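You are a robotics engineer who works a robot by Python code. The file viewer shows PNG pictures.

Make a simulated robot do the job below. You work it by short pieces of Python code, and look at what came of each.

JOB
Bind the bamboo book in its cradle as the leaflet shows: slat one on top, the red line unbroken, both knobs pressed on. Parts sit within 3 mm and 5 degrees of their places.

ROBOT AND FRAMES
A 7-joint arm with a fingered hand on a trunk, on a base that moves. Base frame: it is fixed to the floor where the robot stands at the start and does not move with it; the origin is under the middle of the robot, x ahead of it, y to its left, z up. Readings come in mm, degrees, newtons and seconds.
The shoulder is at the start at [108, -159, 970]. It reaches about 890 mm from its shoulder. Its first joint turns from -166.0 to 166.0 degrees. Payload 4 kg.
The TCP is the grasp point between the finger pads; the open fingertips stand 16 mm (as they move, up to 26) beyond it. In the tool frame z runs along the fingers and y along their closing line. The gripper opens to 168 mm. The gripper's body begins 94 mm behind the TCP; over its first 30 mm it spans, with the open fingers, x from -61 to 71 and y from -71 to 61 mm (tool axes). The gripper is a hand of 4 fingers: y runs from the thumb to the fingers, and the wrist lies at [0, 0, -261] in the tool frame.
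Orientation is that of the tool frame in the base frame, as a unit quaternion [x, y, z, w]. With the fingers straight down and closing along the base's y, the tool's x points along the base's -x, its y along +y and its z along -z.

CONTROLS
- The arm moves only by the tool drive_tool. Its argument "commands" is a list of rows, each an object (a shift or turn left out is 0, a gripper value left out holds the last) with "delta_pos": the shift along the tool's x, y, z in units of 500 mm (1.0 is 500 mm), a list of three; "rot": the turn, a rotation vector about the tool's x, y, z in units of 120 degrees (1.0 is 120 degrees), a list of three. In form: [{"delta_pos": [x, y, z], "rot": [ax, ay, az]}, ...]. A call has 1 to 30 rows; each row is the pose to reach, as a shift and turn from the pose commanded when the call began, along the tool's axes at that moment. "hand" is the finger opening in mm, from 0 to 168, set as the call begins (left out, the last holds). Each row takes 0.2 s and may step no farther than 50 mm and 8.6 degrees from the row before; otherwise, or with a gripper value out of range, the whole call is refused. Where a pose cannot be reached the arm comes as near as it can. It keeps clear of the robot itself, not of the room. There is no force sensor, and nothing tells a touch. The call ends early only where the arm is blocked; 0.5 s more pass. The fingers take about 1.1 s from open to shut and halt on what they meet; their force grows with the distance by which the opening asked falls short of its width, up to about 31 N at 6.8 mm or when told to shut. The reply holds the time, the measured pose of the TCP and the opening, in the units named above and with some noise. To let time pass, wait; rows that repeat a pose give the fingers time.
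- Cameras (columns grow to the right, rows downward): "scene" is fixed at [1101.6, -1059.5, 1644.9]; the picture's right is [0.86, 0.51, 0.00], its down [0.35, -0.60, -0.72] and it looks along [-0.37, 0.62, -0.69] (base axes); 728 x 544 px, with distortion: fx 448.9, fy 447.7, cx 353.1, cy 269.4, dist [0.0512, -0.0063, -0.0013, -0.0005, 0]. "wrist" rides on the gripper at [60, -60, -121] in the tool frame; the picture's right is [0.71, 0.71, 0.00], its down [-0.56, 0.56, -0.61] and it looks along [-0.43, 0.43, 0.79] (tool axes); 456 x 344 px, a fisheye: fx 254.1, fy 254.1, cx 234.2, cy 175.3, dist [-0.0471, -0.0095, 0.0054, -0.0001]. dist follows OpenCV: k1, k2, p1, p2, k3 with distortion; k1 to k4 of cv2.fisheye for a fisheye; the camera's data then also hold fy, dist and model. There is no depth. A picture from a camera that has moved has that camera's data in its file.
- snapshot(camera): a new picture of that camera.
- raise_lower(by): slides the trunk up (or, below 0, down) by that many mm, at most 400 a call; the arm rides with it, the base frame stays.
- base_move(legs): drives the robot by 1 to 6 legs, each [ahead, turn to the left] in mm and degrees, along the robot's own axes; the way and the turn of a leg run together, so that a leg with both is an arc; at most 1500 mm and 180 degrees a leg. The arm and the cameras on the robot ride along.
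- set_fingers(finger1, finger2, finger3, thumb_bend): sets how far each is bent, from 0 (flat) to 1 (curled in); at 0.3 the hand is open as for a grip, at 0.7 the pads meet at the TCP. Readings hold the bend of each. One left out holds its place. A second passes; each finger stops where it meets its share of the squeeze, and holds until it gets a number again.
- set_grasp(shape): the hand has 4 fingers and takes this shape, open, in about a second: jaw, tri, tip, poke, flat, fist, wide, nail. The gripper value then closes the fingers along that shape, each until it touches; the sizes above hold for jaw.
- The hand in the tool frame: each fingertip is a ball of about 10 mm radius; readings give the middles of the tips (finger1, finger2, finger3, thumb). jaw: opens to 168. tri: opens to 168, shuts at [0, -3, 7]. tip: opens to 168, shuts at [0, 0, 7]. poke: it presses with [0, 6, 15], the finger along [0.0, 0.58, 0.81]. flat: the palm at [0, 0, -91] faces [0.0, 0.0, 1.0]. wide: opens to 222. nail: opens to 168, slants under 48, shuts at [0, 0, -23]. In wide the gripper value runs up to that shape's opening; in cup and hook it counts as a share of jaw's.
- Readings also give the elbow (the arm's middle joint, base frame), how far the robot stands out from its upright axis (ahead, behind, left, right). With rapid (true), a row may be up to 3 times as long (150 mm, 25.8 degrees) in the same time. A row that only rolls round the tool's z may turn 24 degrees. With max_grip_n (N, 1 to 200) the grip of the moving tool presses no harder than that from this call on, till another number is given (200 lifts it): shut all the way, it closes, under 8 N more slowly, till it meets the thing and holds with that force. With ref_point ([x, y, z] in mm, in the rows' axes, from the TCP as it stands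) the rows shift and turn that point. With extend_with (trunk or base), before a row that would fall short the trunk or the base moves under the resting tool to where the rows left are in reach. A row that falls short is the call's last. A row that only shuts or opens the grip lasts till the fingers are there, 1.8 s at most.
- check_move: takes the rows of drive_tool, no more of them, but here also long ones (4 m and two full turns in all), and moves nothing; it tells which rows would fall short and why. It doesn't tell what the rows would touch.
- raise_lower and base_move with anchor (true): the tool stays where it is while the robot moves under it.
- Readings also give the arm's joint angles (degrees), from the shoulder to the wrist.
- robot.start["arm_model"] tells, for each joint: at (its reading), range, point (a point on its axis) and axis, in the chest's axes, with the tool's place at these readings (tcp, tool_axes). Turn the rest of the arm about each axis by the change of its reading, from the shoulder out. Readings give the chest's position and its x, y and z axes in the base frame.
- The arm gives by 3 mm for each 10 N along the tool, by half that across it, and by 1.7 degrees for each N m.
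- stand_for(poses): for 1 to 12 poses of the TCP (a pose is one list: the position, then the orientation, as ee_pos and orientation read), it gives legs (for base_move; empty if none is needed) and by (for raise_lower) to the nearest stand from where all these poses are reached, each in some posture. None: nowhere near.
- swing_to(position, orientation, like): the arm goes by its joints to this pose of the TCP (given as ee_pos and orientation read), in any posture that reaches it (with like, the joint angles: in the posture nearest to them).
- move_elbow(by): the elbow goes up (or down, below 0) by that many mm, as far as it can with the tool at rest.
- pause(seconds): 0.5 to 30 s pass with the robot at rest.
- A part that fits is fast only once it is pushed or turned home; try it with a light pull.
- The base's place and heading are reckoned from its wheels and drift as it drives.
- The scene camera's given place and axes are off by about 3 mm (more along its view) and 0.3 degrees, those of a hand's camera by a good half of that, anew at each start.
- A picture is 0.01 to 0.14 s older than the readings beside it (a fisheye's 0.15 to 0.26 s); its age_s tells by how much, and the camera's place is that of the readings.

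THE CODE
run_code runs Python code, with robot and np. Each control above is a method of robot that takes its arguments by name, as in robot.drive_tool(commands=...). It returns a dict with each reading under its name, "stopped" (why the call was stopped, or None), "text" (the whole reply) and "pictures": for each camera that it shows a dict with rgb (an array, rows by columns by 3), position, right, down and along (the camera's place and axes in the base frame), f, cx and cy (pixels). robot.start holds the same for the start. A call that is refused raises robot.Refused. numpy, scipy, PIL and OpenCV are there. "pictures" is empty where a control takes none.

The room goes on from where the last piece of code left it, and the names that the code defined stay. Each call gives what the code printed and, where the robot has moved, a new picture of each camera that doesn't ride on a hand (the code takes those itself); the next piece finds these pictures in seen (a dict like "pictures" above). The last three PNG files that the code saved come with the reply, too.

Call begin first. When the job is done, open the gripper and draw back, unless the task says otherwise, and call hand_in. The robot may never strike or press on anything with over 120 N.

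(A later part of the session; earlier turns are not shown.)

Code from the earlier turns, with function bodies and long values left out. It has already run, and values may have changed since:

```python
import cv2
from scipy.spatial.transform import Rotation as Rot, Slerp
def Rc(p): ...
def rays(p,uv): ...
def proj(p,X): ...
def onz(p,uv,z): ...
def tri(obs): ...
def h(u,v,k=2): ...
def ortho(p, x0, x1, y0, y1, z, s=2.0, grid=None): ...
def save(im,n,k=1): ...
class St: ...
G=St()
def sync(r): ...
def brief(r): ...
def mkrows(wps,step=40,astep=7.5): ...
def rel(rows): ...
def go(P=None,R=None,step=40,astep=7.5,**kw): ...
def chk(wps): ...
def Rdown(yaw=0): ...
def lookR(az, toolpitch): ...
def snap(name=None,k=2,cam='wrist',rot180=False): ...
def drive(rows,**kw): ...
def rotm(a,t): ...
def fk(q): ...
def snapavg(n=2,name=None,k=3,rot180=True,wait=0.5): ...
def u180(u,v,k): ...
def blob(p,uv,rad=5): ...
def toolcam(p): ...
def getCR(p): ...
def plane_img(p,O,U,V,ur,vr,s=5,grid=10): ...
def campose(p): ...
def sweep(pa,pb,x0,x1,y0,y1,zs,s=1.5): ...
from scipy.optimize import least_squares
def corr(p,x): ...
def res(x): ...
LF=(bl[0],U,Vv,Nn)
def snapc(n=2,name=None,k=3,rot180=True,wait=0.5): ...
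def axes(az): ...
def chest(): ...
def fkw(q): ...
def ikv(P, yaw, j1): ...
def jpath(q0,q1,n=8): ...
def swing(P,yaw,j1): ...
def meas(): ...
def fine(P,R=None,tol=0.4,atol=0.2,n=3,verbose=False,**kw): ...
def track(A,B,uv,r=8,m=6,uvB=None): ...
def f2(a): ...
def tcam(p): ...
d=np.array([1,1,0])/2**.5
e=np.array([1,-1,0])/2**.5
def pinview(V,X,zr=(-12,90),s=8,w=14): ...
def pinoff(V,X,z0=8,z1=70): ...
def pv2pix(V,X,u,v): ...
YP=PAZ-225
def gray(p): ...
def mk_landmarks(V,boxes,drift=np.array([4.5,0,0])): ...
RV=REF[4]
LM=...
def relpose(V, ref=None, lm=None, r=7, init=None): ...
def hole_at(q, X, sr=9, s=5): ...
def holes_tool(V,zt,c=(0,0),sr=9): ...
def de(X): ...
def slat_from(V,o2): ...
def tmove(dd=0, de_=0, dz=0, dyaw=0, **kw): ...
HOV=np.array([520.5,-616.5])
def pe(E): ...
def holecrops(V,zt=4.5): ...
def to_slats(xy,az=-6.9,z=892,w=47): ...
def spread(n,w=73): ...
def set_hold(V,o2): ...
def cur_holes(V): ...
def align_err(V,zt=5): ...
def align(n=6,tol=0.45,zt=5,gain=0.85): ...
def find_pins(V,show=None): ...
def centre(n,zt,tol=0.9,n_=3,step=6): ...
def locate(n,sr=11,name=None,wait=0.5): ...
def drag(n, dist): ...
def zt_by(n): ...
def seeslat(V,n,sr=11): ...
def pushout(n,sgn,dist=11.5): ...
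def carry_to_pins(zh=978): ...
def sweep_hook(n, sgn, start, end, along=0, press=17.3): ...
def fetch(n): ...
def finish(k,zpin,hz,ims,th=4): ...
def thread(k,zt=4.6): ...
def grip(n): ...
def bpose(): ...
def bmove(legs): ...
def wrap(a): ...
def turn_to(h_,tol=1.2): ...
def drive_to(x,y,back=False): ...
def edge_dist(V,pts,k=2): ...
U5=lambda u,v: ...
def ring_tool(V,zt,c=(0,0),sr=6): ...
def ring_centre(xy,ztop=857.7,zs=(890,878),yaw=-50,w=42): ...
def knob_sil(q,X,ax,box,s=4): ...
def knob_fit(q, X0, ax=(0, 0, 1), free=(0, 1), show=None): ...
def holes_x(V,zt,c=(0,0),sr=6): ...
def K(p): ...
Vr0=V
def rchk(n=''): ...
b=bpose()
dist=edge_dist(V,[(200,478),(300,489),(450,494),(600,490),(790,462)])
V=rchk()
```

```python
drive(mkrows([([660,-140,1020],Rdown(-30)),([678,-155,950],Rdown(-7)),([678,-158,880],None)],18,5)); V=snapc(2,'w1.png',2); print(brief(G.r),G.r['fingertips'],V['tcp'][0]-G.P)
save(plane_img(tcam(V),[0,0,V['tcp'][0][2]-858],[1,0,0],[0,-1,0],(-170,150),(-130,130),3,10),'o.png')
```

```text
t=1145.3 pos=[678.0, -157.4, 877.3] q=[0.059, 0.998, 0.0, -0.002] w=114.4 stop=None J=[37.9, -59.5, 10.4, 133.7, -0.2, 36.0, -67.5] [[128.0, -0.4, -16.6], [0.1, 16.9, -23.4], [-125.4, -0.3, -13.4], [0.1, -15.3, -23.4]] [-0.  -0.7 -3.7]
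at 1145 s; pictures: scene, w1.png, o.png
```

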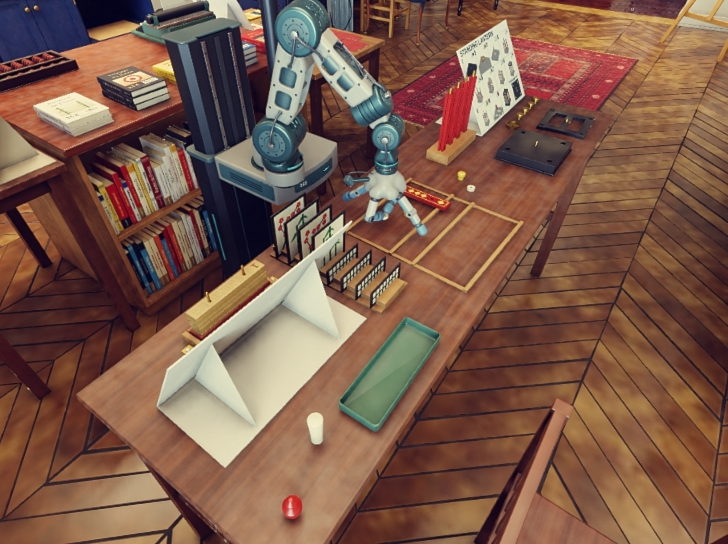

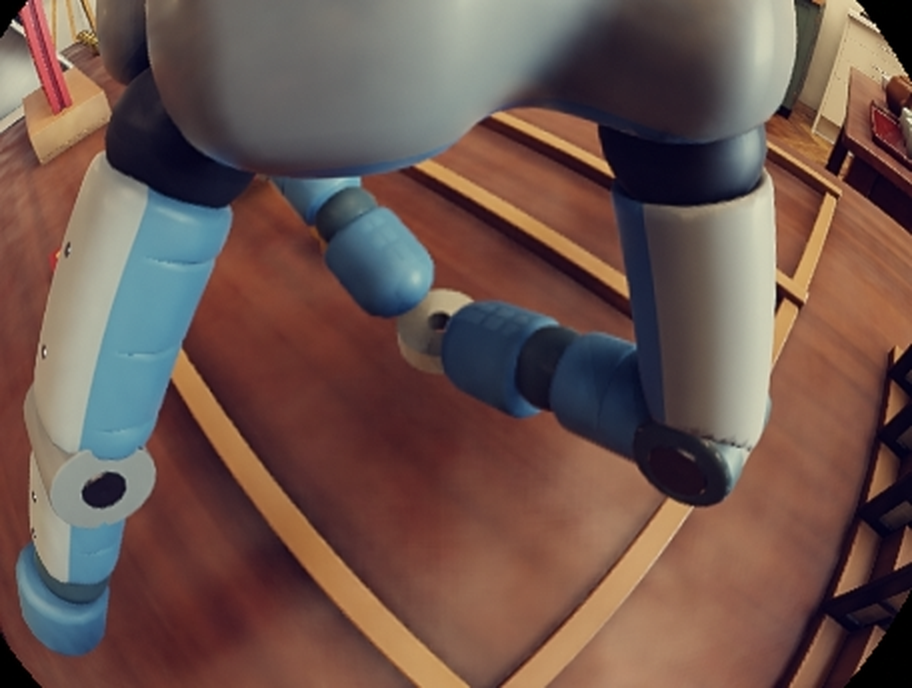

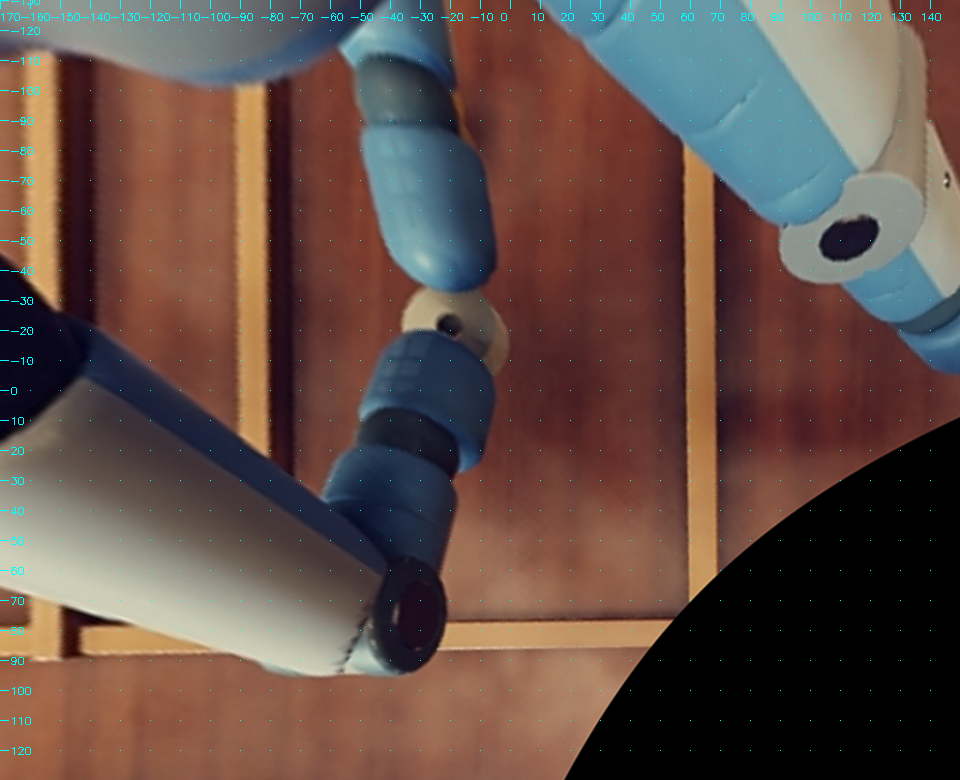

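```python
go([678,-158,858],step=6); V=snapc(2); off=(V['tcp'][0][2]+V['ee'][0][2]-1)/2-G.P[2]; print(off,V['tcp'][0]-G.P,V['ee'][0]-G.P); Vq=V
for z in (847,844.5,843):
    go([678,-158,z-off],step=3); V=snapc(2); sh=track(Vq,V,u180(425,330,2),9); print(z,f2(V['tcp'][0]),f2(V['ee'][0]),G.r['fingertips'],f2(sh))
    if np.abs(sh).max()>0.8: break
go(hand=38); V1=snapc(2,'w1.png',2); print(brief(G.r),G.r['fingertips'],V1['tcp'][0])
go([678,-158,890],step=10); V2=snapc(2,'w2.png',2); X,cc,dia=ring_tool(V2,V2['tcp'][0][2]-858); RING2=G.P+G.R.apply(X); print(X,cc,RING2)
go([678,-150,950],step=20,max_grip_n=30); G.r=robot.set_grasp(shape='jaw'); go(hand=47)
```

```text
-2.3593549610533273 [-1.  -1.9 -2.4] [-0.7 -1.6 -1.3]
847 [678.56, -159.56, 846.7] [677.1, -158.2, 847.4] [[128.0, -0.4, -16.6], [0.1, 16.9, -23.4], [-125.4, -0.3, -13.4], [0.1, -15.3, -23.4]] [-0.2, -0.05]
844.5 [676.48, -159.96, 846.42] [678.0, -159.1, 846.8] [[128.0, -0.4, -16.6], [0.1, 16.9, -23.4], [-125.4, -0.3, -13.4], [0.1, -15.3, -23.4]] [-0.31, -0.02]
843 [677.27, -158.63, 844.27] [677.7, -159.0, 846.1] [[128.0, -0.4, -16.6], [0.1, 16.9, -23.4], [-125.4, -0.3, -13.4], [0.1, -15.3, -23.4]] [-0.35, 0.01]
t=1152.2 pos=[677.8, -159.0, 846.5] q=[0.061, 0.998, 0.0, -0.001] w=38.0 stop=None J=[37.6, -59.0, 16.4, 134.6, -0.1, 29.1, -67.8] [[124.5, -0.4, -13.0], [0.3, 27.7, -22.6], [-124.5, -0.3, -13.2], [-0.3, -29.7, -23.2]] [ 677.3 -158.5  844.6]
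[-2.   0.6 31.6] 0.9750179648399353 [ 680.  -157.6  858.4]
at 1159 s; pictures: scene, w1.png, w2.png
```

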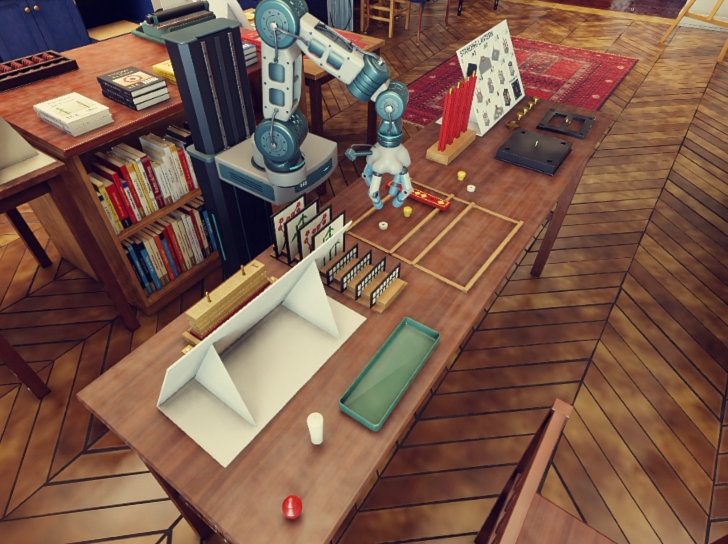

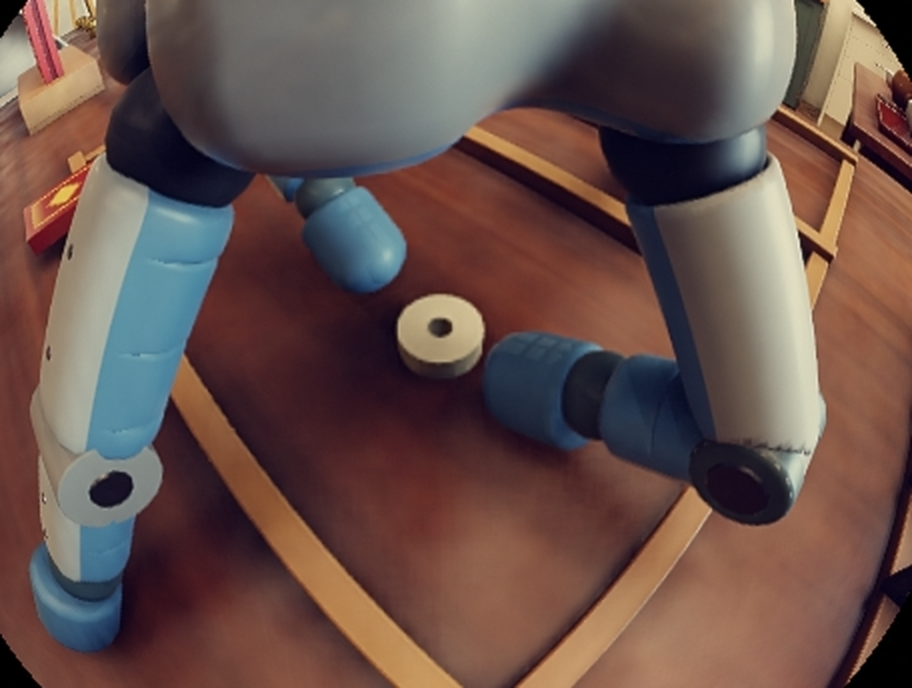

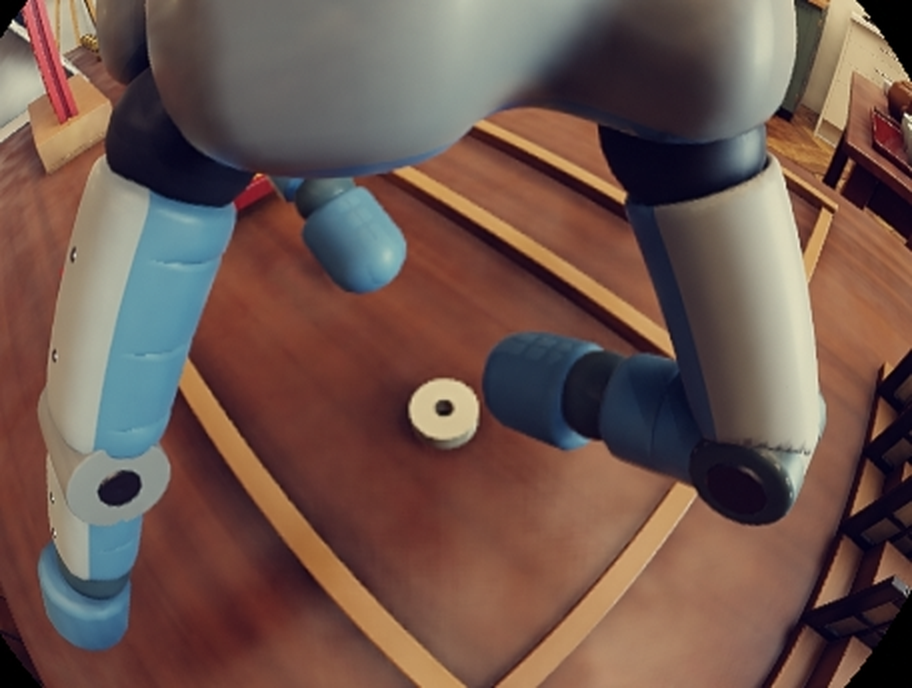

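```python
HOV0=HOV.copy(); YP0=YP; RVtcp0=RV['tcp']; LF0=LF
HOV=HOV0+[9,-4]
carry_to_pins(1000); print(G.ok,brief(G.r),G.r['elbow'])
go([*HOV,985],step=10); V=snapc(3,'w1.png',2); save(RV['rgb'][::-1,::-1].copy(),'w2.png',2)
print(RV['tcp'][0],RV['tcp'][1].as_quat(),len(LM),[l[2] for l in LM].count('leaf'),LF)
```

```text
True t=1166.8 pos=[527.5, -620.2, 1000.8] q=[0.938, 0.346, 0.0, 0.001] w=46.6 stop=None J=[69.4, -15.4, 17.8, 94.4, -0.1, 67.8, -10.4] [387.7, -378.0, 1334.0]
[ 518.6 -612.9  975.9] [ 0.9  0.3 -0.  -0. ] 78 31 (array([ 596.7, -451.6,  853.6]), array([-0.1, -1. ,  0. ]), array([-0.5,  0.1, -0.9]), array([-0.9,  0.1,  0.5]))
at 1168 s; pictures: scene, w1.png, w2.png
```

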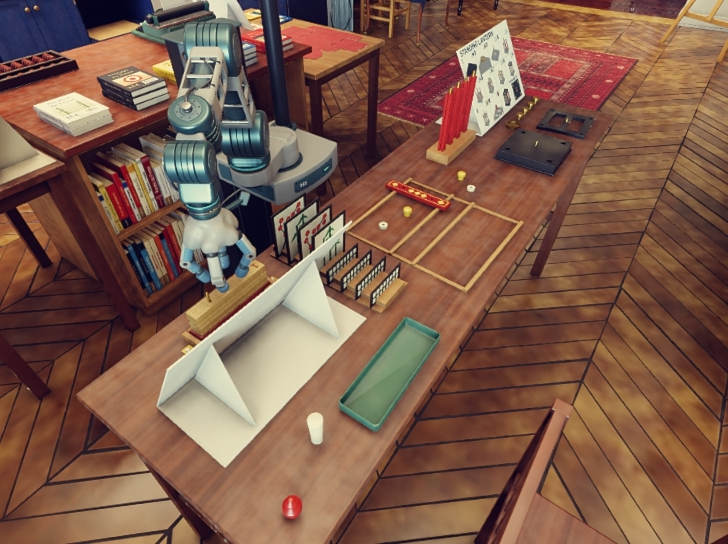

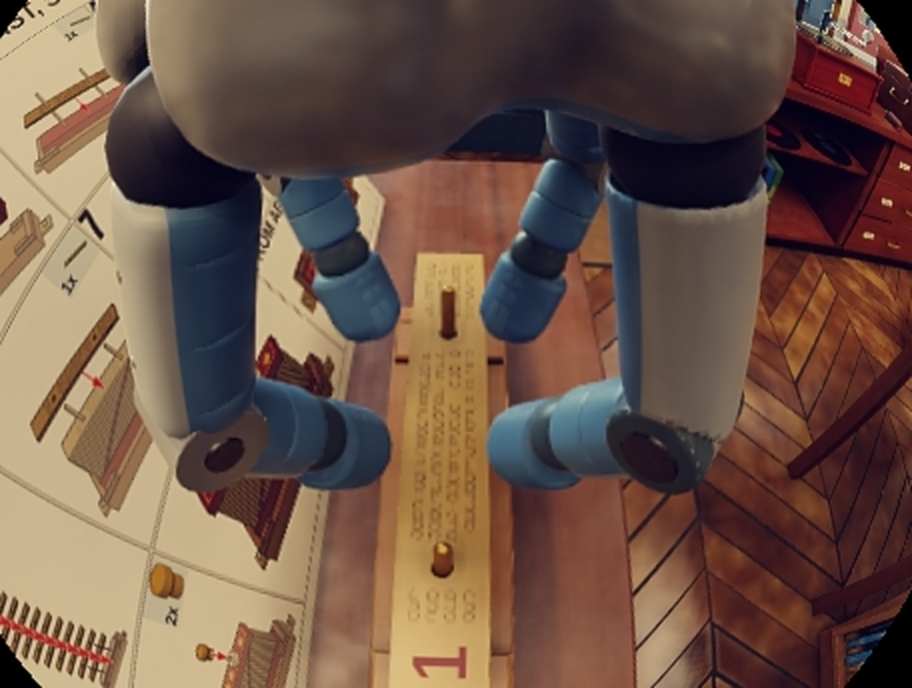

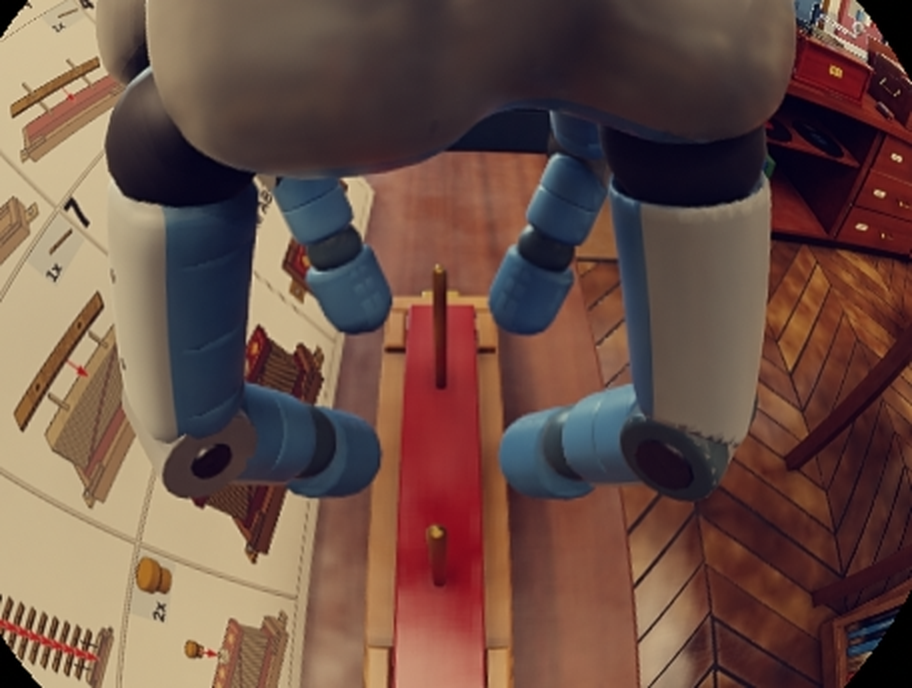

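```python
best=[]
for dx in (4,8,12):
    for dy in (-10,-6,-2,2):
        RV['tcp']=(RVtcp0[0]+[dx,dy,0],Rot.from_euler('z',-0.3,degrees=True)*RVtcp0[1])
        try: R_,t_,n_,m_=relpose(V); best.append((n_,-m_,dx,dy,R_,t_))
        except Exception as ex: pass
best.sort(key=lambda b:b[:2],reverse=True); print([(b[0],f2(-b[1]),b[2],b[3]) for b in best[:5]])
R_,t_=best[0][4:]
for i in range(3):
    P1,R1=V['tcp']; RV['tcp']=(P1+R1.apply(t_),R1*R_); R_,t_,n_,m_=relpose(V); print(RV['tcp'][0]-RVtcp0[0],np.degrees((RV['tcp'][1]*RVtcp0[1].inv()).as_rotvec()),n_,m_)
pn,im=find_pins(V); print(de(pn)); PW=G.P+G.R.apply(pn); print(PW,PW.mean(0),np.degrees(np.arctan2(*(PW[1]-PW[0])[[1,0]])))
save(im,'o.png',3)
```

```text
[(78, 0.07, 12, -6), (78, 0.07, 8, -6), (78, 0.09, 8, -2), (75, 0.07, 12, -2), (73, 0.08, 8, -10)]
[ 7.7 -3.5  1.8] [-0.1 -0.  -1.1] 77 0.060741087650882264
[ 7.7 -3.5  1.8] [-0.1 -0.  -1.1] 77 0.06446607976140228
[ 7.7 -3.5  1.8] [-0.1 -0.  -1.1] 77 0.06539232058008793
[[-0.98, 50.34, 22.27], [-2.96, -49.79, 22.41]]
[[ 532.7 -570.3  962.7]
 [ 522.4 -669.9  962.6]] [ 527.6 -620.1  962.7] -95.8780234246902
at 1168 s; pictures: o.png
```

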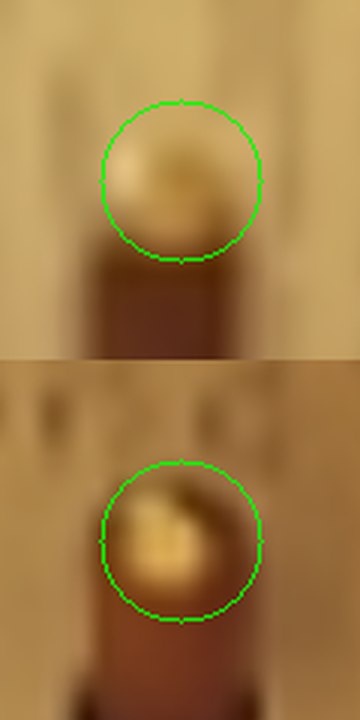

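```python
HOV=PW.mean(0)[:2]; YP=-140.9
to_slats((705,13),az=-7.6,z=897,w=80); print(G.ok,brief(G.r))
V=snapc(2); zt=V['tcp'][0][2]-868.3; o,o2,sc=holes_tool(V,zt,sr=9); c,az=slat_from(V,o2); print(zt,de(o),de(o2),sc,c,az)
assert min(s_[0] for s_ in sc)>0.85
go([c[0],c[1],882],Rdown(az-45),step=6); V=snapc(2,'w1.png',2); zt=V['tcp'][0][2]-868.3; o,o2,sc=holes_tool(V,zt,sr=5); c,az=slat_from(V,o2); print(zt,de(o),de(o2),sc,c,az)
```

```text
True t=1173.7 pos=[705.5, 9.6, 897.1] q=[0.443, 0.897, 0.0, -0.003] w=79.6 stop=None J=[11.5, -52.0, 13.3, 124.2, -0.2, 42.7, -2.8]
27.94299051374537 [[4.98, 49.75, 27.94], [5.72, -50.4, 27.94]] [[4.97, 49.81, 27.71], [5.71, -50.19, 27.71]] [(0.91, np.float32(6.2)), (0.96, np.float32(6.9))] [705.9  18.3 869.3] -7.179230975793969
13.053729448340846 [[-2.14, 49.4, 13.05], [-1.41, -51.19, 13.05]] [[-2.13, 49.61, 12.26], [-1.41, -50.38, 12.26]] [(0.88, np.float32(6.1)), (0.98, np.float32(6.9))] [706.1  16.5 869.7] -6.761635393552354
at 1176 s; pictures: scene, w1.png
```

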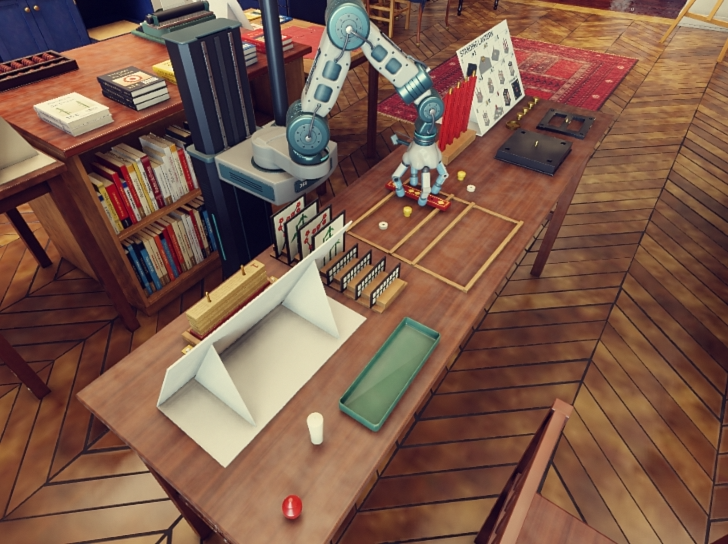

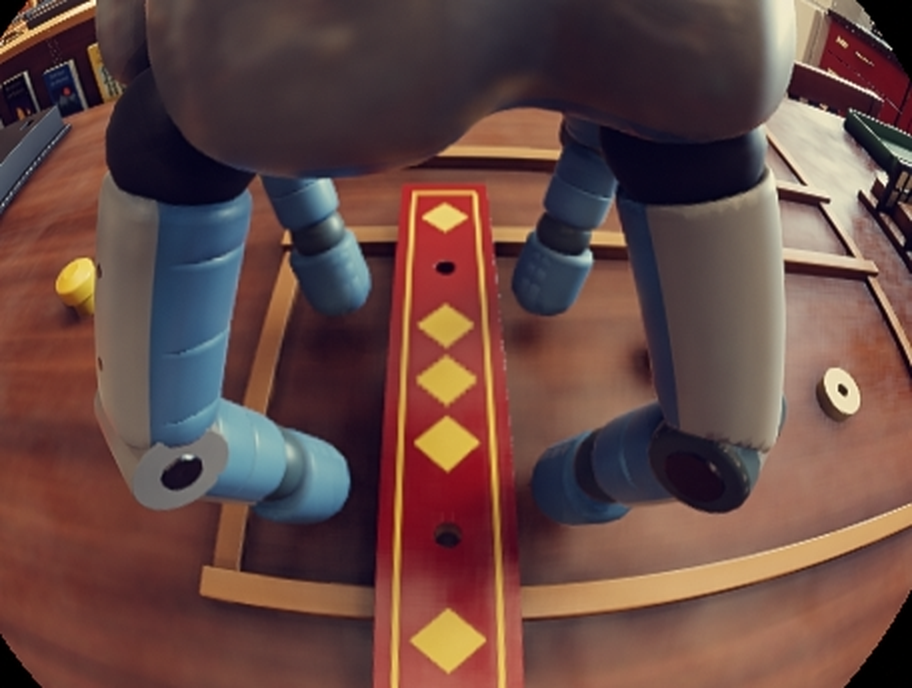

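```python
def diamonds(V,c0,ax,offs=(80,22,0,-22,-80)):
    q=tcam(V); out=[]; ar=[]
    for s1 in offs:
        X=np.array(c0,float)+ax*s1
        for it in range(3):
            im=plane_img(q,X,d,e,(-12,12),(-12,12),4,None).astype(np.float32); g=im[...,1]
            Y_,X_=(np.mgrid[:g.shape[0],:g.shape[1]]/4-12); m=(np.abs(X_)+np.abs(Y_)<(11 if it==2 else 12))&(np.abs(X_)<10.5)
            hi=np.median(g[np.abs(X_)+np.abs(Y_)<4]); lo=np.median(g[(np.abs(np.abs(X_)-7)<1.5)&(np.abs(np.abs(Y_)-8)<1.5)])
            w=np.clip(((g-lo)/(hi-lo+1e-6)-0.25)/0.5,0,1)*m
            X=X+d*(w*X_).sum()/w.sum()+e*(w*Y_).sum()/w.sum()
        out.append(X); ar.append(w.sum()/16)
    return np.array(out),np.array(ar)
D,ar=diamonds(V,o2.mean(0),(o2[0]-o2[1])/100); print(de(D),ar)
go([c[0],c[1],871.5],Rdown(az-45),step=4); V=snapc(2); zt=V['tcp'][0][2]-868.3; o,o2,sc=holes_tool(V,zt,sr=5); print(zt,de(o2),sc); D,ar=diamonds(V,[0,0,zt],e); print(de(D),ar)
go(hand=0,max_grip_n=10); G.r=robot.pause(seconds=0.5); print(brief(G.r),G.r['fingertips'])
V0=snapc(1); o,o2,sc=holes_tool(V0,zt,sr=5); print(de(o2),sc); print(de(diamonds(V0,[0,0,zt],e)[0]))
go(G.P+[0,0,12],step=4)
for i in range(2):
    V=snapc(2,'w1.png',2,wait=1.5); o,o2,sc=holes_tool(V,zt,sr=5); print(de(o2),sc); print(de(diamonds(V,[0,0,zt],e)[0]))
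```

```text
[[-2.02, 78.62, 12.26], [-1.76, 20.76, 12.26], [-1.66, -1.07, 12.26], [-1.41, -22.94, 12.26], [-1.11, -80.92, 12.26]] [180.3 184.5 188.5 192.5 201.8]
0.5969815677954102 [[0.66, 50.26, 1.36], [0.39, -49.74, 1.36]] [(0.9, np.float32(6.1)), (0.94, np.float32(6.7))]
[[0.98, 79.47, 0.6], [0.75, 22.03, 0.6], [0.67, 0.08, 0.6], [0.73, -21.58, 0.6], [0.53, -79.34, 0.6]] [178.7 183.4 185.9 191.6 197.9]
t=1179.1 pos=[706.3, 16.2, 870.6] q=[0.439, 0.899, -0.001, -0.001] w=55.9 stop=None J=[10.9, -51.9, 17.6, 124.8, -0.2, 37.7, -2.9] [[37.1, 0.1, 7.4], [-0.1, 36.9, 5.8], [-35.8, 0.0, 6.0], [-1.1, -36.7, 5.9]]
[[0.04, 50.91, -0.35], [0.53, -49.09, -0.35]] [(0.8, np.float32(5.4)), (0.95, np.float32(6.8))]
[[0.18, 79.25, 0.6], [0.39, 21.39, 0.6], [0.44, -0.63, 0.6], [0.65, -22.56, 0.6], [0.87, -80.9, 0.6]]
[[0.53, 50.25, 0.24], [0.5, -49.75, 0.24]] [(0.8, np.float32(6.0)), (0.95, np.float32(6.9))]
[[0.18, 79.24, 0.6], [0.4, 21.38, 0.6], [0.43, -0.64, 0.6], [0.65, -22.58, 0.6], [0.88, -80.9, 0.6]]
[[0.52, 50.25, 0.23], [0.49, -49.75, 0.23]] [(0.8, np.float32(6.0)), (0.95, np.float32(6.8))]
[[0.18, 79.24, 0.6], [0.4, 21.38, 0.6], [0.43, -0.63, 0.6], [0.65, -22.58, 0.6], [0.87, -80.9, 0.6]]
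at 1184 s; pictures: scene, w1.png
```

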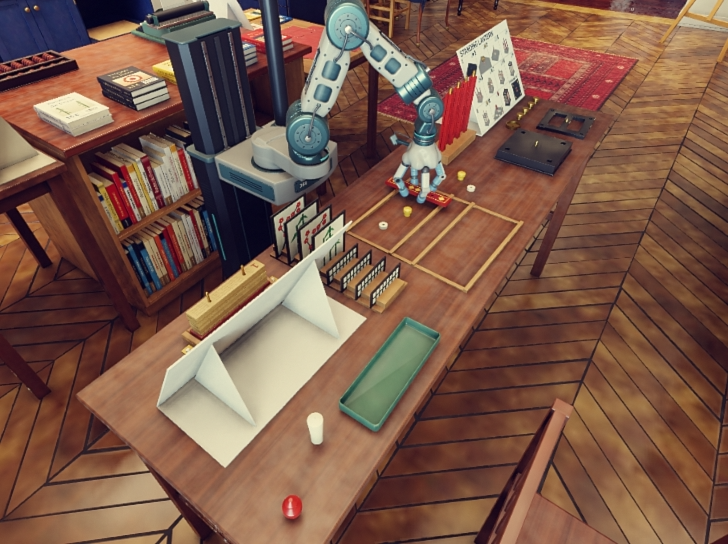

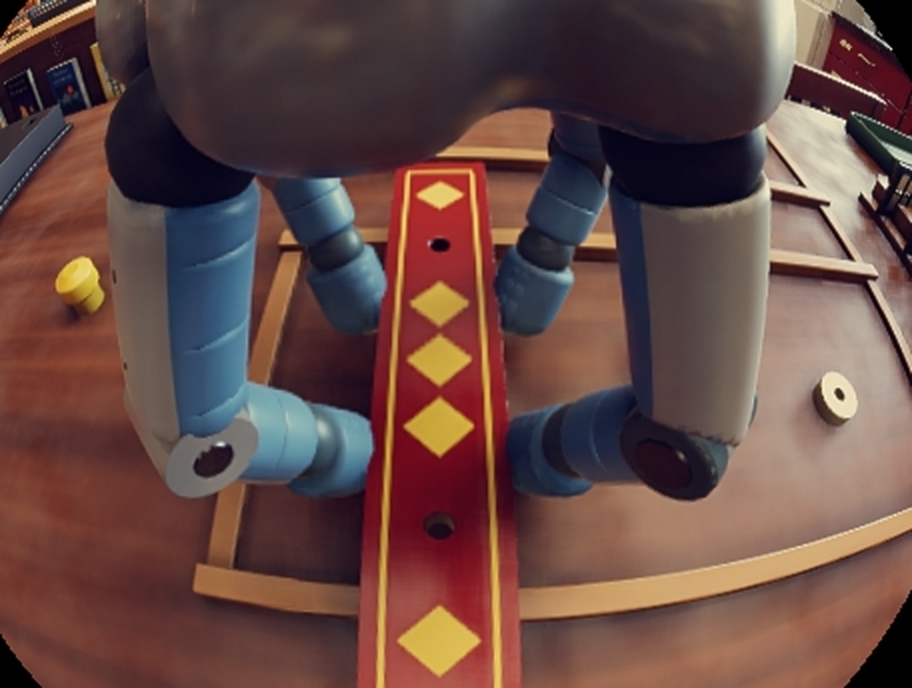

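```python
cur_holes_slat=cur_holes
def cover_holes(V):
    D,ar=diamonds(V,[0,0,0.6],e); q=tcam(V); oo=q['position']; offs=np.array([80,22,0,-22,-80.])
    rd=(D-oo)/np.linalg.norm(D-oo,axis=1)[:,None]
    def model(x): 
        ax=e+d*x[3]+np.array([0,0,x[4]]); ax=ax/np.linalg.norm(ax); return x[:3],ax
    def f(x):
        c_,ax=model(x); Pp=c_+np.outer(offs,ax)-oo; return np.r_[(Pp-rd*(Pp*rd).sum(1)[:,None]).ravel(),x[4]*3]
    s1=least_squares(f,np.array([0,0,0.6,0,0.])); c_,ax=model(s1.x); G.pitch=np.degrees(s1.x[4])
    return np.array([c_+50*ax,c_-50*ax]),1.0 if np.abs(s1.fun).max()<0.6 else 0.0
cur_holes=cover_holes
o2,cc=cover_holes(V); print(de(o2),cc,G.pitch)
carry_to_pins(985); print(G.ok,brief(G.r)); G.r=robot.pause(seconds=0.5)
E,V=align(3,0.8); print(de(E['holes']),de(E['pins']),G.pitch); save(V['rgb'][::-1,::-1].copy(),'w1.png',2)
```

```text
[[0.29, 49.21, 1.06], [0.73, -50.79, 0.65]] 1.0 0.23450560347768293
True t=1191.2 pos=[526.8, -619.1, 985.2] q=[0.942, 0.335, 0.001, 0.001] w=56.4 stop=None J=[68.6, -14.2, 18.4, 96.8, -0.3, 64.7, -9.2]
{'dd': -0.17, 'de': 0.78, 'ang': -0.12, 'gap': 21.27, 'hz': 0.68, 'n': 78.0, 'm': 0.05, 'sc': 1.0, 'each': 0.9}
{'dd': -0.18, 'de': 0.73, 'ang': -0.12, 'gap': 21.35, 'hz': 0.66, 'n': 78.0, 'm': 0.07, 'sc': 1.0, 'each': 0.86}
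{'dd': -0.45, 'de': -0.53, 'ang': -0.13, 'gap': 21.07, 'hz': 0.68, 'n': 78.0, 'm': 0.06, 'sc': 1.0, 'each': 0.72}
[[0.27, 48.97, 0.68], [0.59, -51.03, 0.7]] [[-0.3, 48.52, 21.65], [0.25, -51.63, 21.86]] -0.012136124794674708
at 1193 s; pictures: scene, w1.png
```

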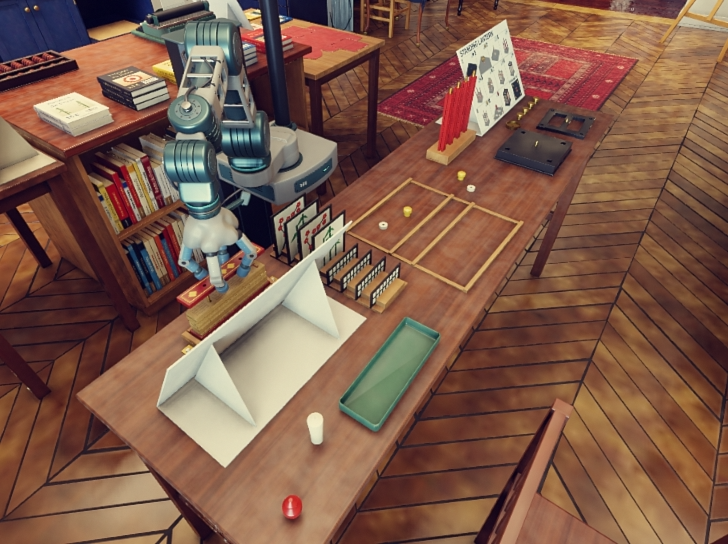

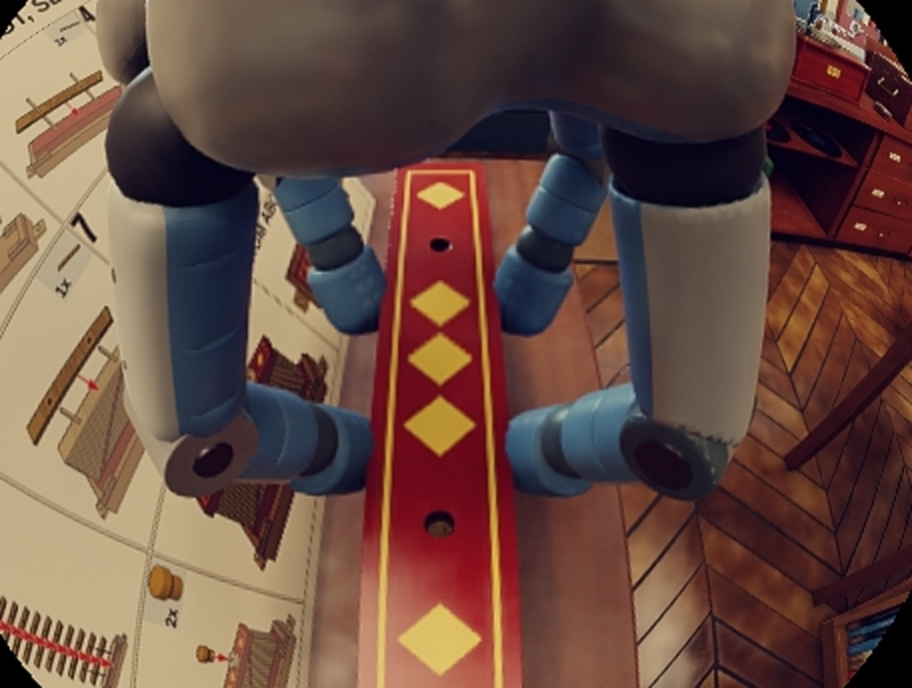

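```python
tmove(0,0,-(E['gap']-11.3),step=3); E,V=align(6,0.6,gain=0.7); assert E is not None and E['each']<1.1
g0=E['gap']; z0=G.P[2]; hz=E['hz']; h0=E['holes']; ims=[holecrops(V,hz)]
for tgt in (6,2,-3,-9):
    go([*G.P[:2],z0-g0+tgt],step=2.5); V=snapc(1,wait=0.5); ims.append(holecrops(V,hz)); E=align_err(V); pe(E); print(' aim',tgt,'slip',f2((E['holes']-h0).ravel()))
    if E['gap']-tgt>2.3 or np.abs(E['holes']-h0).max()>1.5: print('not through'); break
save(np.hstack(ims),'o.png'); save(V['rgb'][::-1,::-1].copy(),'w1.png',2)
```

```text
{'dd': -1.04, 'de': 0.6, 'ang': -0.14, 'gap': 11.25, 'hz': 0.67, 'n': 78.0, 'm': 0.06, 'sc': 1.0, 'each': 1.35}
{'dd': -0.83, 'de': 0.42, 'ang': -0.14, 'gap': 10.92, 'hz': 0.67, 'n': 78.0, 'm': 0.06, 'sc': 1.0, 'each': 1.07}
{'dd': 0.15, 'de': -0.24, 'ang': 0.4, 'gap': 10.57, 'hz': 0.67, 'n': 77.0, 'm': 0.06, 'sc': 1.0, 'each': 0.53}
{'dd': 0.09, 'de': -0.22, 'ang': 0.34, 'gap': 6.63, 'hz': 0.83, 'n': 73.0, 'm': 0.07, 'sc': 1.0, 'each': 0.41}
 aim 6 slip [0.07, -0.07, 0.16, 0.09, -0.05, -0.27]
{'dd': 0.23, 'de': -0.46, 'ang': 0.3, 'gap': 2.7, 'hz': 0.74, 'n': 73.0, 'm': 0.05, 'sc': 1.0, 'each': 0.62}
 aim 2 slip [0.1, 0.02, 0.07, 0.07, -0.01, -0.3]
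{'dd': 0.21, 'de': -0.22, 'ang': 0.33, 'gap': -2.42, 'hz': 0.54, 'n': 72.0, 'm': 0.06, 'sc': 1.0, 'each': 0.51}
 aim -3 slip [0.11, -0.0, -0.12, 0.08, -0.03, -0.27]
{'dd': 1.65, 'de': 0.38, 'ang': 0.17, 'gap': -8.64, 'hz': 0.44, 'n': 67.0, 'm': 0.08, 'sc': 1.0, 'each': 1.86}
 aim -9 slip [0.18, 0.08, -0.23, 0.04, -0.06, -0.23]
at 1202 s; pictures: scene, o.png, w1.png
```

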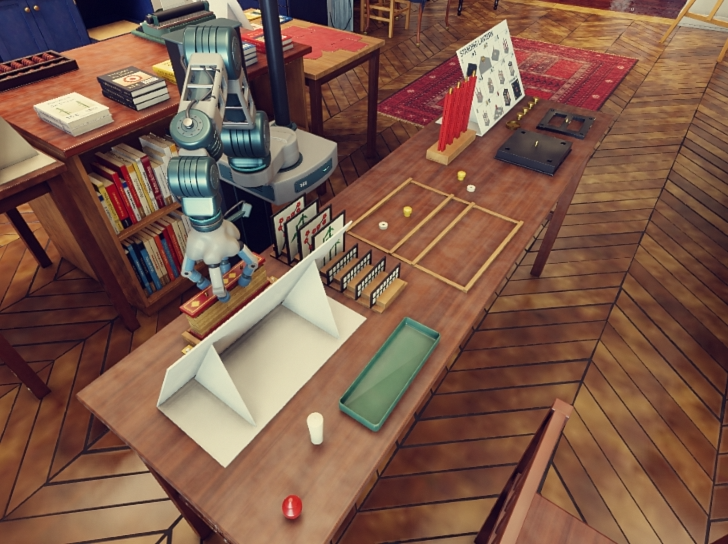

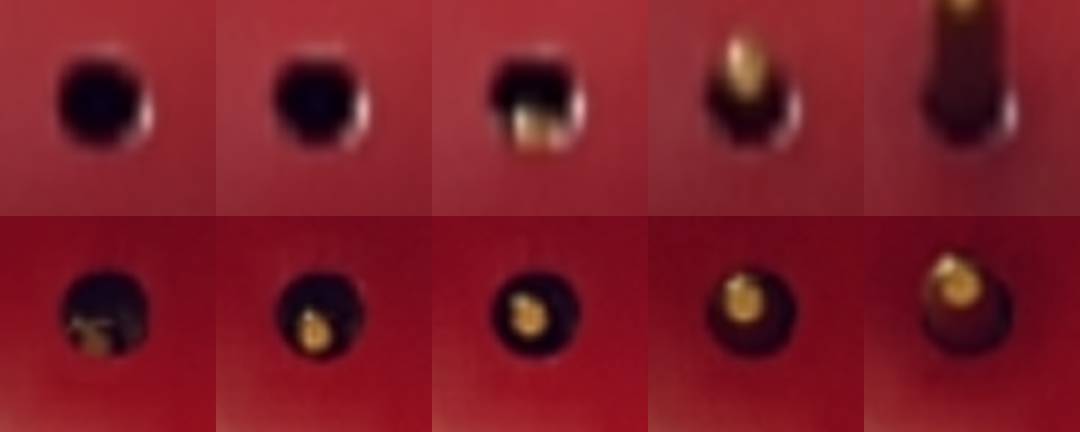

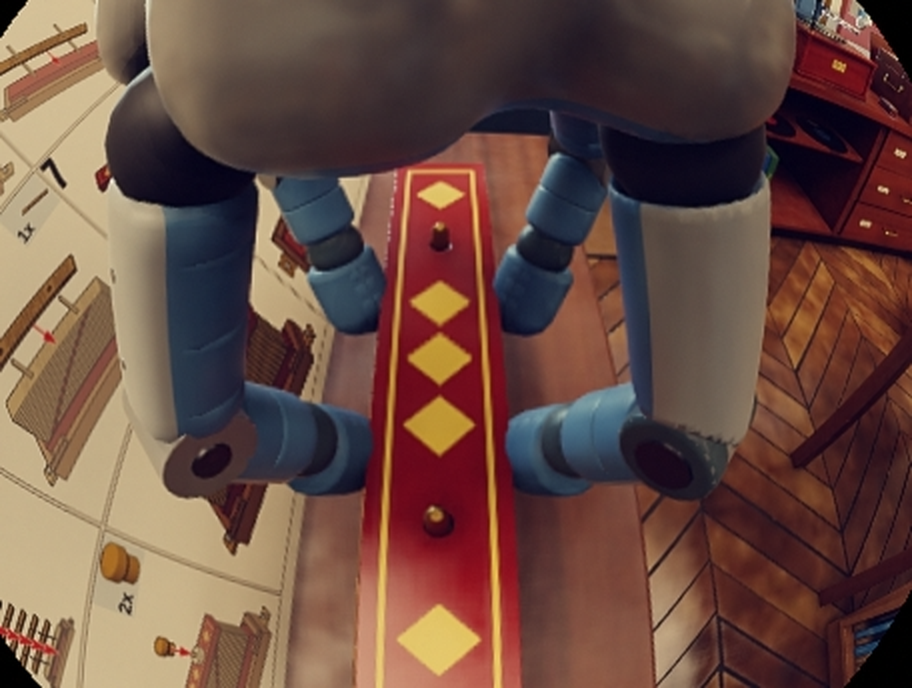

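```python
tmove(1.0,0.2,0)
for tgt in (-14,-17.5,-19.3):
    go([*G.P[:2],z0-g0+tgt-0.4],step=2.5); V=snapc(1,wait=0.5); E=align_err(V); pe(E); print(' aim',tgt,'slip',f2((E['holes']-h0).ravel()))
    if E['gap']-tgt>1.2: break
go(hand=72); V=snapc(1); E=align_err(V); pe(E)
go([*G.P[:2],980],step=15); V=snapc(3,'w1.png',2); pn,im=find_pins(V); print(de(pn)); save(im,'o.png',2)
zc=pn[:,2].mean()+18.5; D,ar=diamonds(V,[pn[:,0].mean(),pn[:,1].mean(),zc],e); print(de(D),ar)
```

```text
{'dd': 0.28, 'de': -0.55, 'ang': 0.34, 'gap': -13.33, 'hz': 0.49, 'n': 67.0, 'm': 0.07, 'sc': 1.0, 'each': 0.75}
 aim -14 slip [0.13, -0.0, -0.18, 0.1, -0.04, -0.27]
{'dd': 0.44, 'de': -0.55, 'ang': 0.3, 'gap': -17.04, 'hz': 0.36, 'n': 65.0, 'm': 0.08, 'sc': 1.0, 'each': 0.85}
 aim -17.5 slip [0.13, 0.05, -0.31, 0.08, -0.0, -0.2]
{'dd': 0.41, 'de': -0.5, 'ang': 0.31, 'gap': -17.0, 'hz': 0.16, 'n': 65.0, 'm': 0.08, 'sc': 1.0, 'each': 0.8}
 aim -19.3 slip [0.14, 0.04, -0.51, 0.08, -0.02, -0.35]
{'dd': 0.33, 'de': -0.54, 'ang': 0.31, 'gap': -17.63, 'hz': -1.26, 'n': 62.0, 'm': 0.09, 'sc': 1.0, 'each': 0.77}
[[0.45, 48.49, 16.79], [0.14, -51.66, 17.02]]
[[-0.14, 78.99, 35.41], [-0.13, 20.53, 35.41], [-0.03, -1.53, 35.41], [0.06, -23.55, 35.41], [0.2, -81.7, 35.41]] [188.1 192.4 195.5 194.8 201. ]
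at 1210 s; pictures: scene, w1.png, o.png
```

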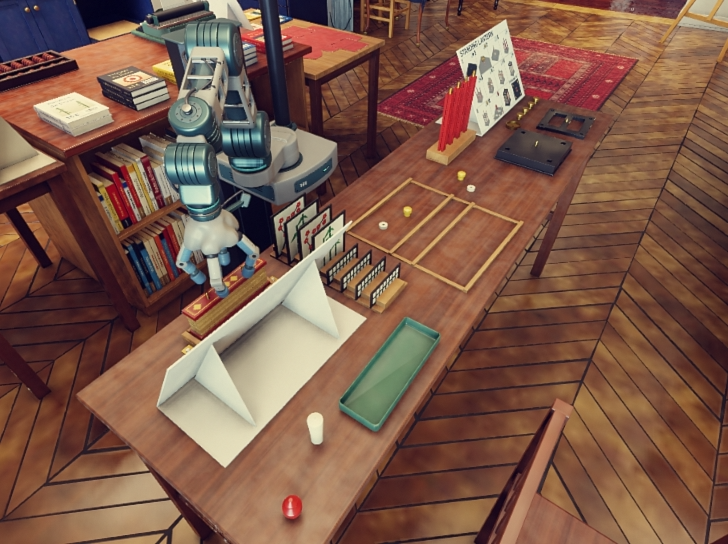

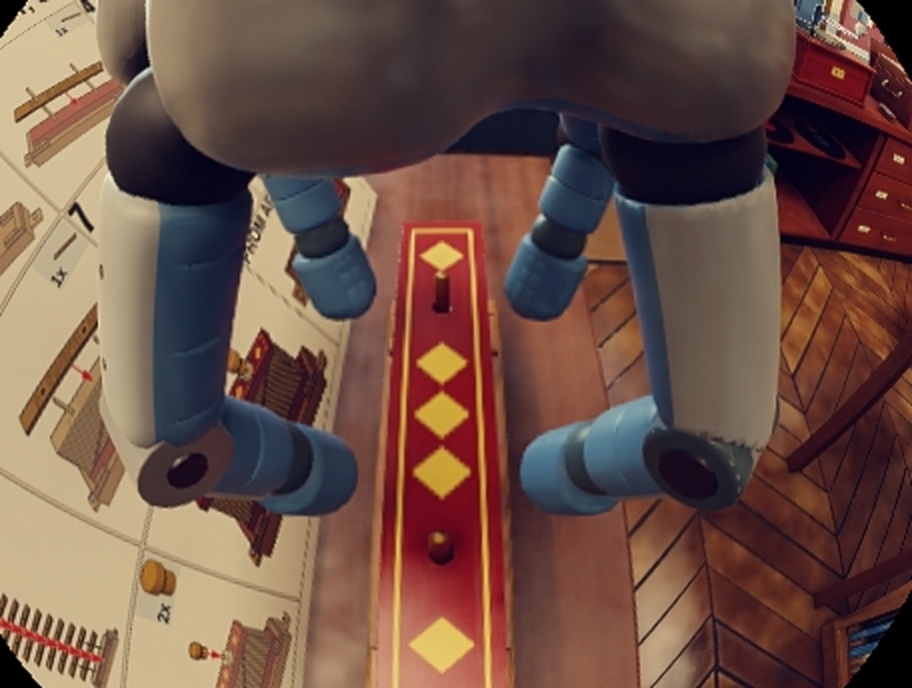

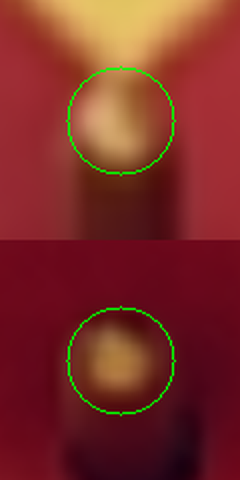

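```python
def ring_pick(xy,yaw):
    go([*xy,935],Rdown(yaw),step=20,astep=6)
    G.r=robot.set_grasp(shape='nail'); go(hand=36,max_grip_n=20); G.r=robot.pause(seconds=0.5)
    go([*xy,895],step=15); V=snapc(2); X,cc,dia=ring_tool(V,V['tcp'][0][2]-858,sr=12); print(X,cc); assert cc>0.85
    P=(G.P+G.R.apply(X))[:2]
    P,V=ring_centre(P,858,zs=(872,854),yaw=yaw,w=36); off=(V['tcp'][0][2]+V['ee'][0][2]-1)/2-G.P[2]
    go([*P,846-off],step=3,max_grip_n=5); V=snapc(2); X,cc,dia=ring_tool(V,V['tcp'][0][2]-858); print(f2(V['tcp'][0]),f2(V['ee'][0]),X)
    if abs(X[0])>1.0: P=(G.P+G.R.apply([X[0]*0.8,0,0]))[:2]
    off=(V['tcp'][0][2]+V['ee'][0][2]-1)/2-G.P[2]
    go([*P,841.5-off],step=2); V=snapc(2,'w1.png',2); print(f2(V['tcp'][0]),f2(V['ee'][0]),G.r['fingertips'],ring_tool(V,-14.7)); return V
def ring_close():
    go(hand=0,max_grip_n=5); G.r=robot.pause(seconds=1); print(brief(G.r),G.r['fingertips'])
    for i in range(2): G.r=robot.set_fingers(finger1=0,finger3=0)
    V0=snapc(1); print(V0['tcp'][0],G.r['fingertips'])
    go(G.P+[0,0,14],step=6)
    for i in range(2): G.r=robot.set_fingers(finger1=0,finger3=0)
    V=snapc(2,'w2.png',2); sh=track(V0,V,u180(425,330,2),9); print(V['tcp'][0],G.r['fingertips'],f2(sh)); assert np.abs(sh).max()<1.5
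    return V
drive(mkrows([([*HOV,1005],None),([522,-560,1045],None),([540,-380,1050],Rdown(-95)),([650,-190,1040],Rdown(-40)),([679,-158,960],Rdown(-7))],35,7.5),hand=47); print(G.ok)
Vp=ring_pick((679,-158),-7)
```

```text
True
[-0.3  0.8 35.4] 0.963567316532135
872 [[-0.23, -0.43, 11.8]] 0.97 6.39 [-1.22, -1.86, -2.2] [-1.42, -0.65, -0.8]
854 [[0.04, 0.8, -5.76]] 0.96 6.45 [-0.53, -0.64, -1.76] [-0.3, -0.34, -1.1]
[678.91, -159.07, 847.95] [678.4, -159.2, 847.5] [ -0.5   1.  -10. ]
[677.35, -159.2, 842.14] [678.6, -158.3, 843.8] [[127.2, -0.5, -15.2], [-0.2, 26.0, -23.0], [-126.3, 0.0, -13.8], [0.1, -27.0, -22.8]] (array([ -0.4,   0.9, -14.7]), 0.9653006792068481, np.float32(6.6772413))
at 1227 s; pictures: scene, w1.png
```

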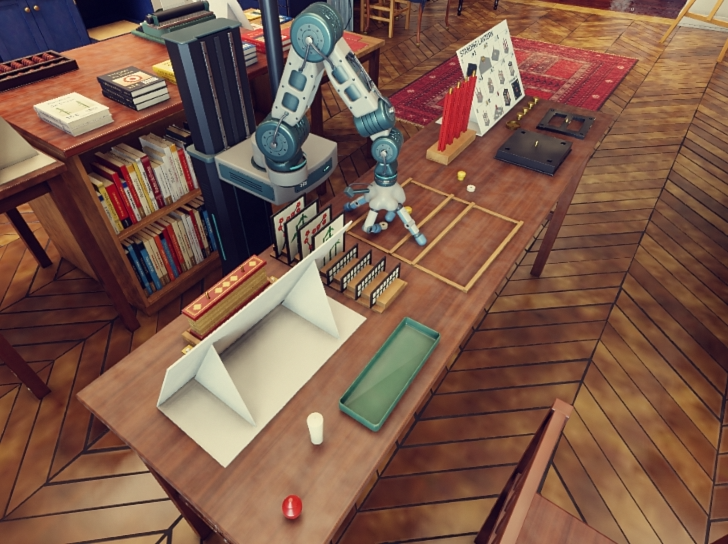

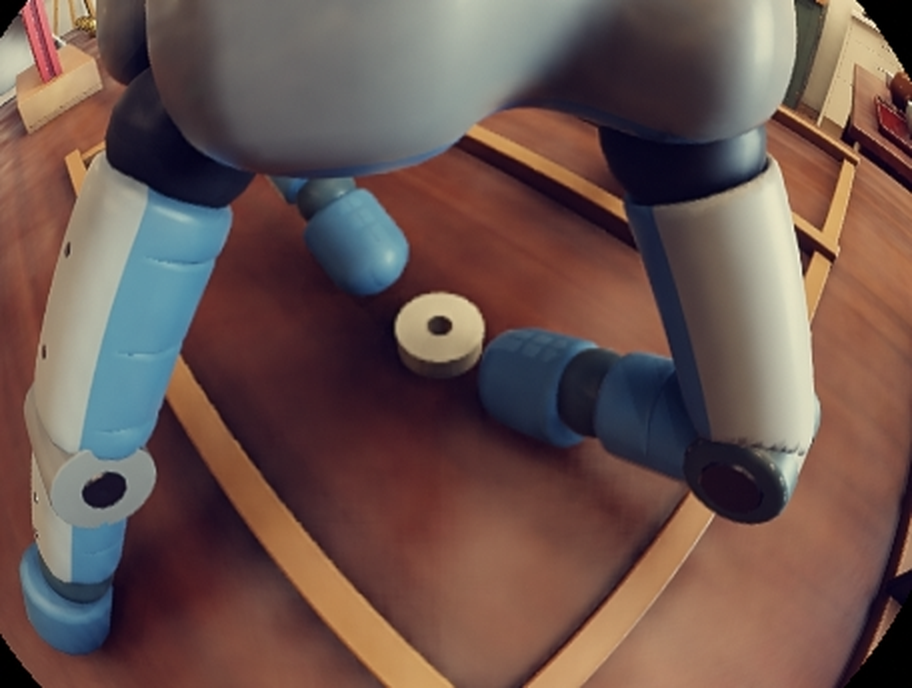

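```python
Vr0=ring_close()
def circ_fit(V,z,c0,R,angs,sign,w=2.0,ch=1):
    q=tcam(V); c=np.array(c0,float); img=cv2.GaussianBlur(V['rgb'][...,ch].astype(np.float32),(0,0),0.5); rs=np.arange(-w,w+.01,0.1)
    for it in range(3):
        pts=[]
        for a in np.radians(angs):
            u=d*np.cos(a)+e*np.sin(a); Pq=np.array([c[0],c[1],z])+np.outer(R+rs,u); uv=proj(q,Pq).astype(np.float32)
            pr=cv2.remap(img,uv[None,:,0],uv[None,:,1],cv2.INTER_CUBIC)[0]; g=np.clip(sign*np.gradient(pr),0,None)**2
            if g.max()<0.3: continue
            k=g.argmax(); sl=slice(max(k-8,0),k+9); r_=(g[sl]*rs[sl]).sum()/g[sl].sum(); pts.append(c+u[:2]*(R+r_))
        pts=np.array(pts); s1=least_squares(lambda x: np.hypot(*(pts-x[:2]).T)-x[2],np.r_[c,R],loss='soft_l1',f_scale=0.15); c=s1.x[:2]
    return s1.x,np.median(np.abs(s1.fun)),len(pts)
print('free  outer',circ_fit(Vp,-15,(0,0.8),12,np.arange(0,360,8),-1),'hole',circ_fit(Vp,-15,(0,0.8),3.5,np.arange(0,360,15),1,1.3))
def ring_fit(V,z=-15,c0=(0,0.8)):
    a=circ_fit(V,z,c0,12,np.r_[np.arange(-15,85,5),np.arange(-130,-78,5)],-1); b=circ_fit(V,z,a[0][:2],3.5,np.arange(-135,80,10),1,1.3)
    im=plane_img(tcam(V),[0,0,z],-d,e,(-17,17),(-17,20),12,None).copy()
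    for x,_,_ in (a,b):
        X=np.array([x[0],x[1],0]); cv2.circle(im,(int((17-X@d)*12),int((17+X@e)*12)),int(x[2]*12),(0,255,0),1)
    return a,b,im
a,b,im=ring_fit(Vr0); print(a,b); a0,b0,im0=ring_fit(Vp); print(a0,b0); save(np.hstack([im0,im]),'o.png')
```

```text
t=1229.9 pos=[679.1, -158.0, 844.4] q=[0.06, 0.998, 0.002, -0.003] w=12.3 stop=None J=[35.0, -55.4, 16.0, 135.5, -0.3, 28.7, -68.6] [[123.1, 0.1, -11.5], [-0.1, 17.5, -22.9], [-125.1, -0.6, -12.7], [-1.0, -15.0, -22.7]]
[ 677.8 -158.6  842.8] [[125.8, 0.0, -15.0], [-0.1, 17.5, -22.9], [-126.8, -0.1, -15.1], [-1.0, -15.0, -22.7]]
[ 679.8 -160.2  854.4] [[126.8, -0.7, -15.9], [-0.1, 17.5, -22.9], [-126.7, 0.5, -16.6], [-1.0, -15.0, -22.7]] [0.01, -0.01]
free  outer (array([-0.3,  0.8, 12. ]), np.float64(0.07703734488598357), 45) hole (array([-0.3,  0.8,  3.3]), np.float64(0.028987209665838565), 24)
(array([-0.6,  1.6, 11.9]), np.float64(0.10096460880490632), 30) (array([-0.7,  1.6,  3.3]), np.float64(0.1547792981051368), 22)
(array([-0.3,  0.9, 11.9]), np.float64(0.06463071207855187), 31) (array([-0.3,  0.8,  3.3]), np.float64(0.0316546275441727), 22)
at 1235 s; pictures: scene, w2.png, o.png
```

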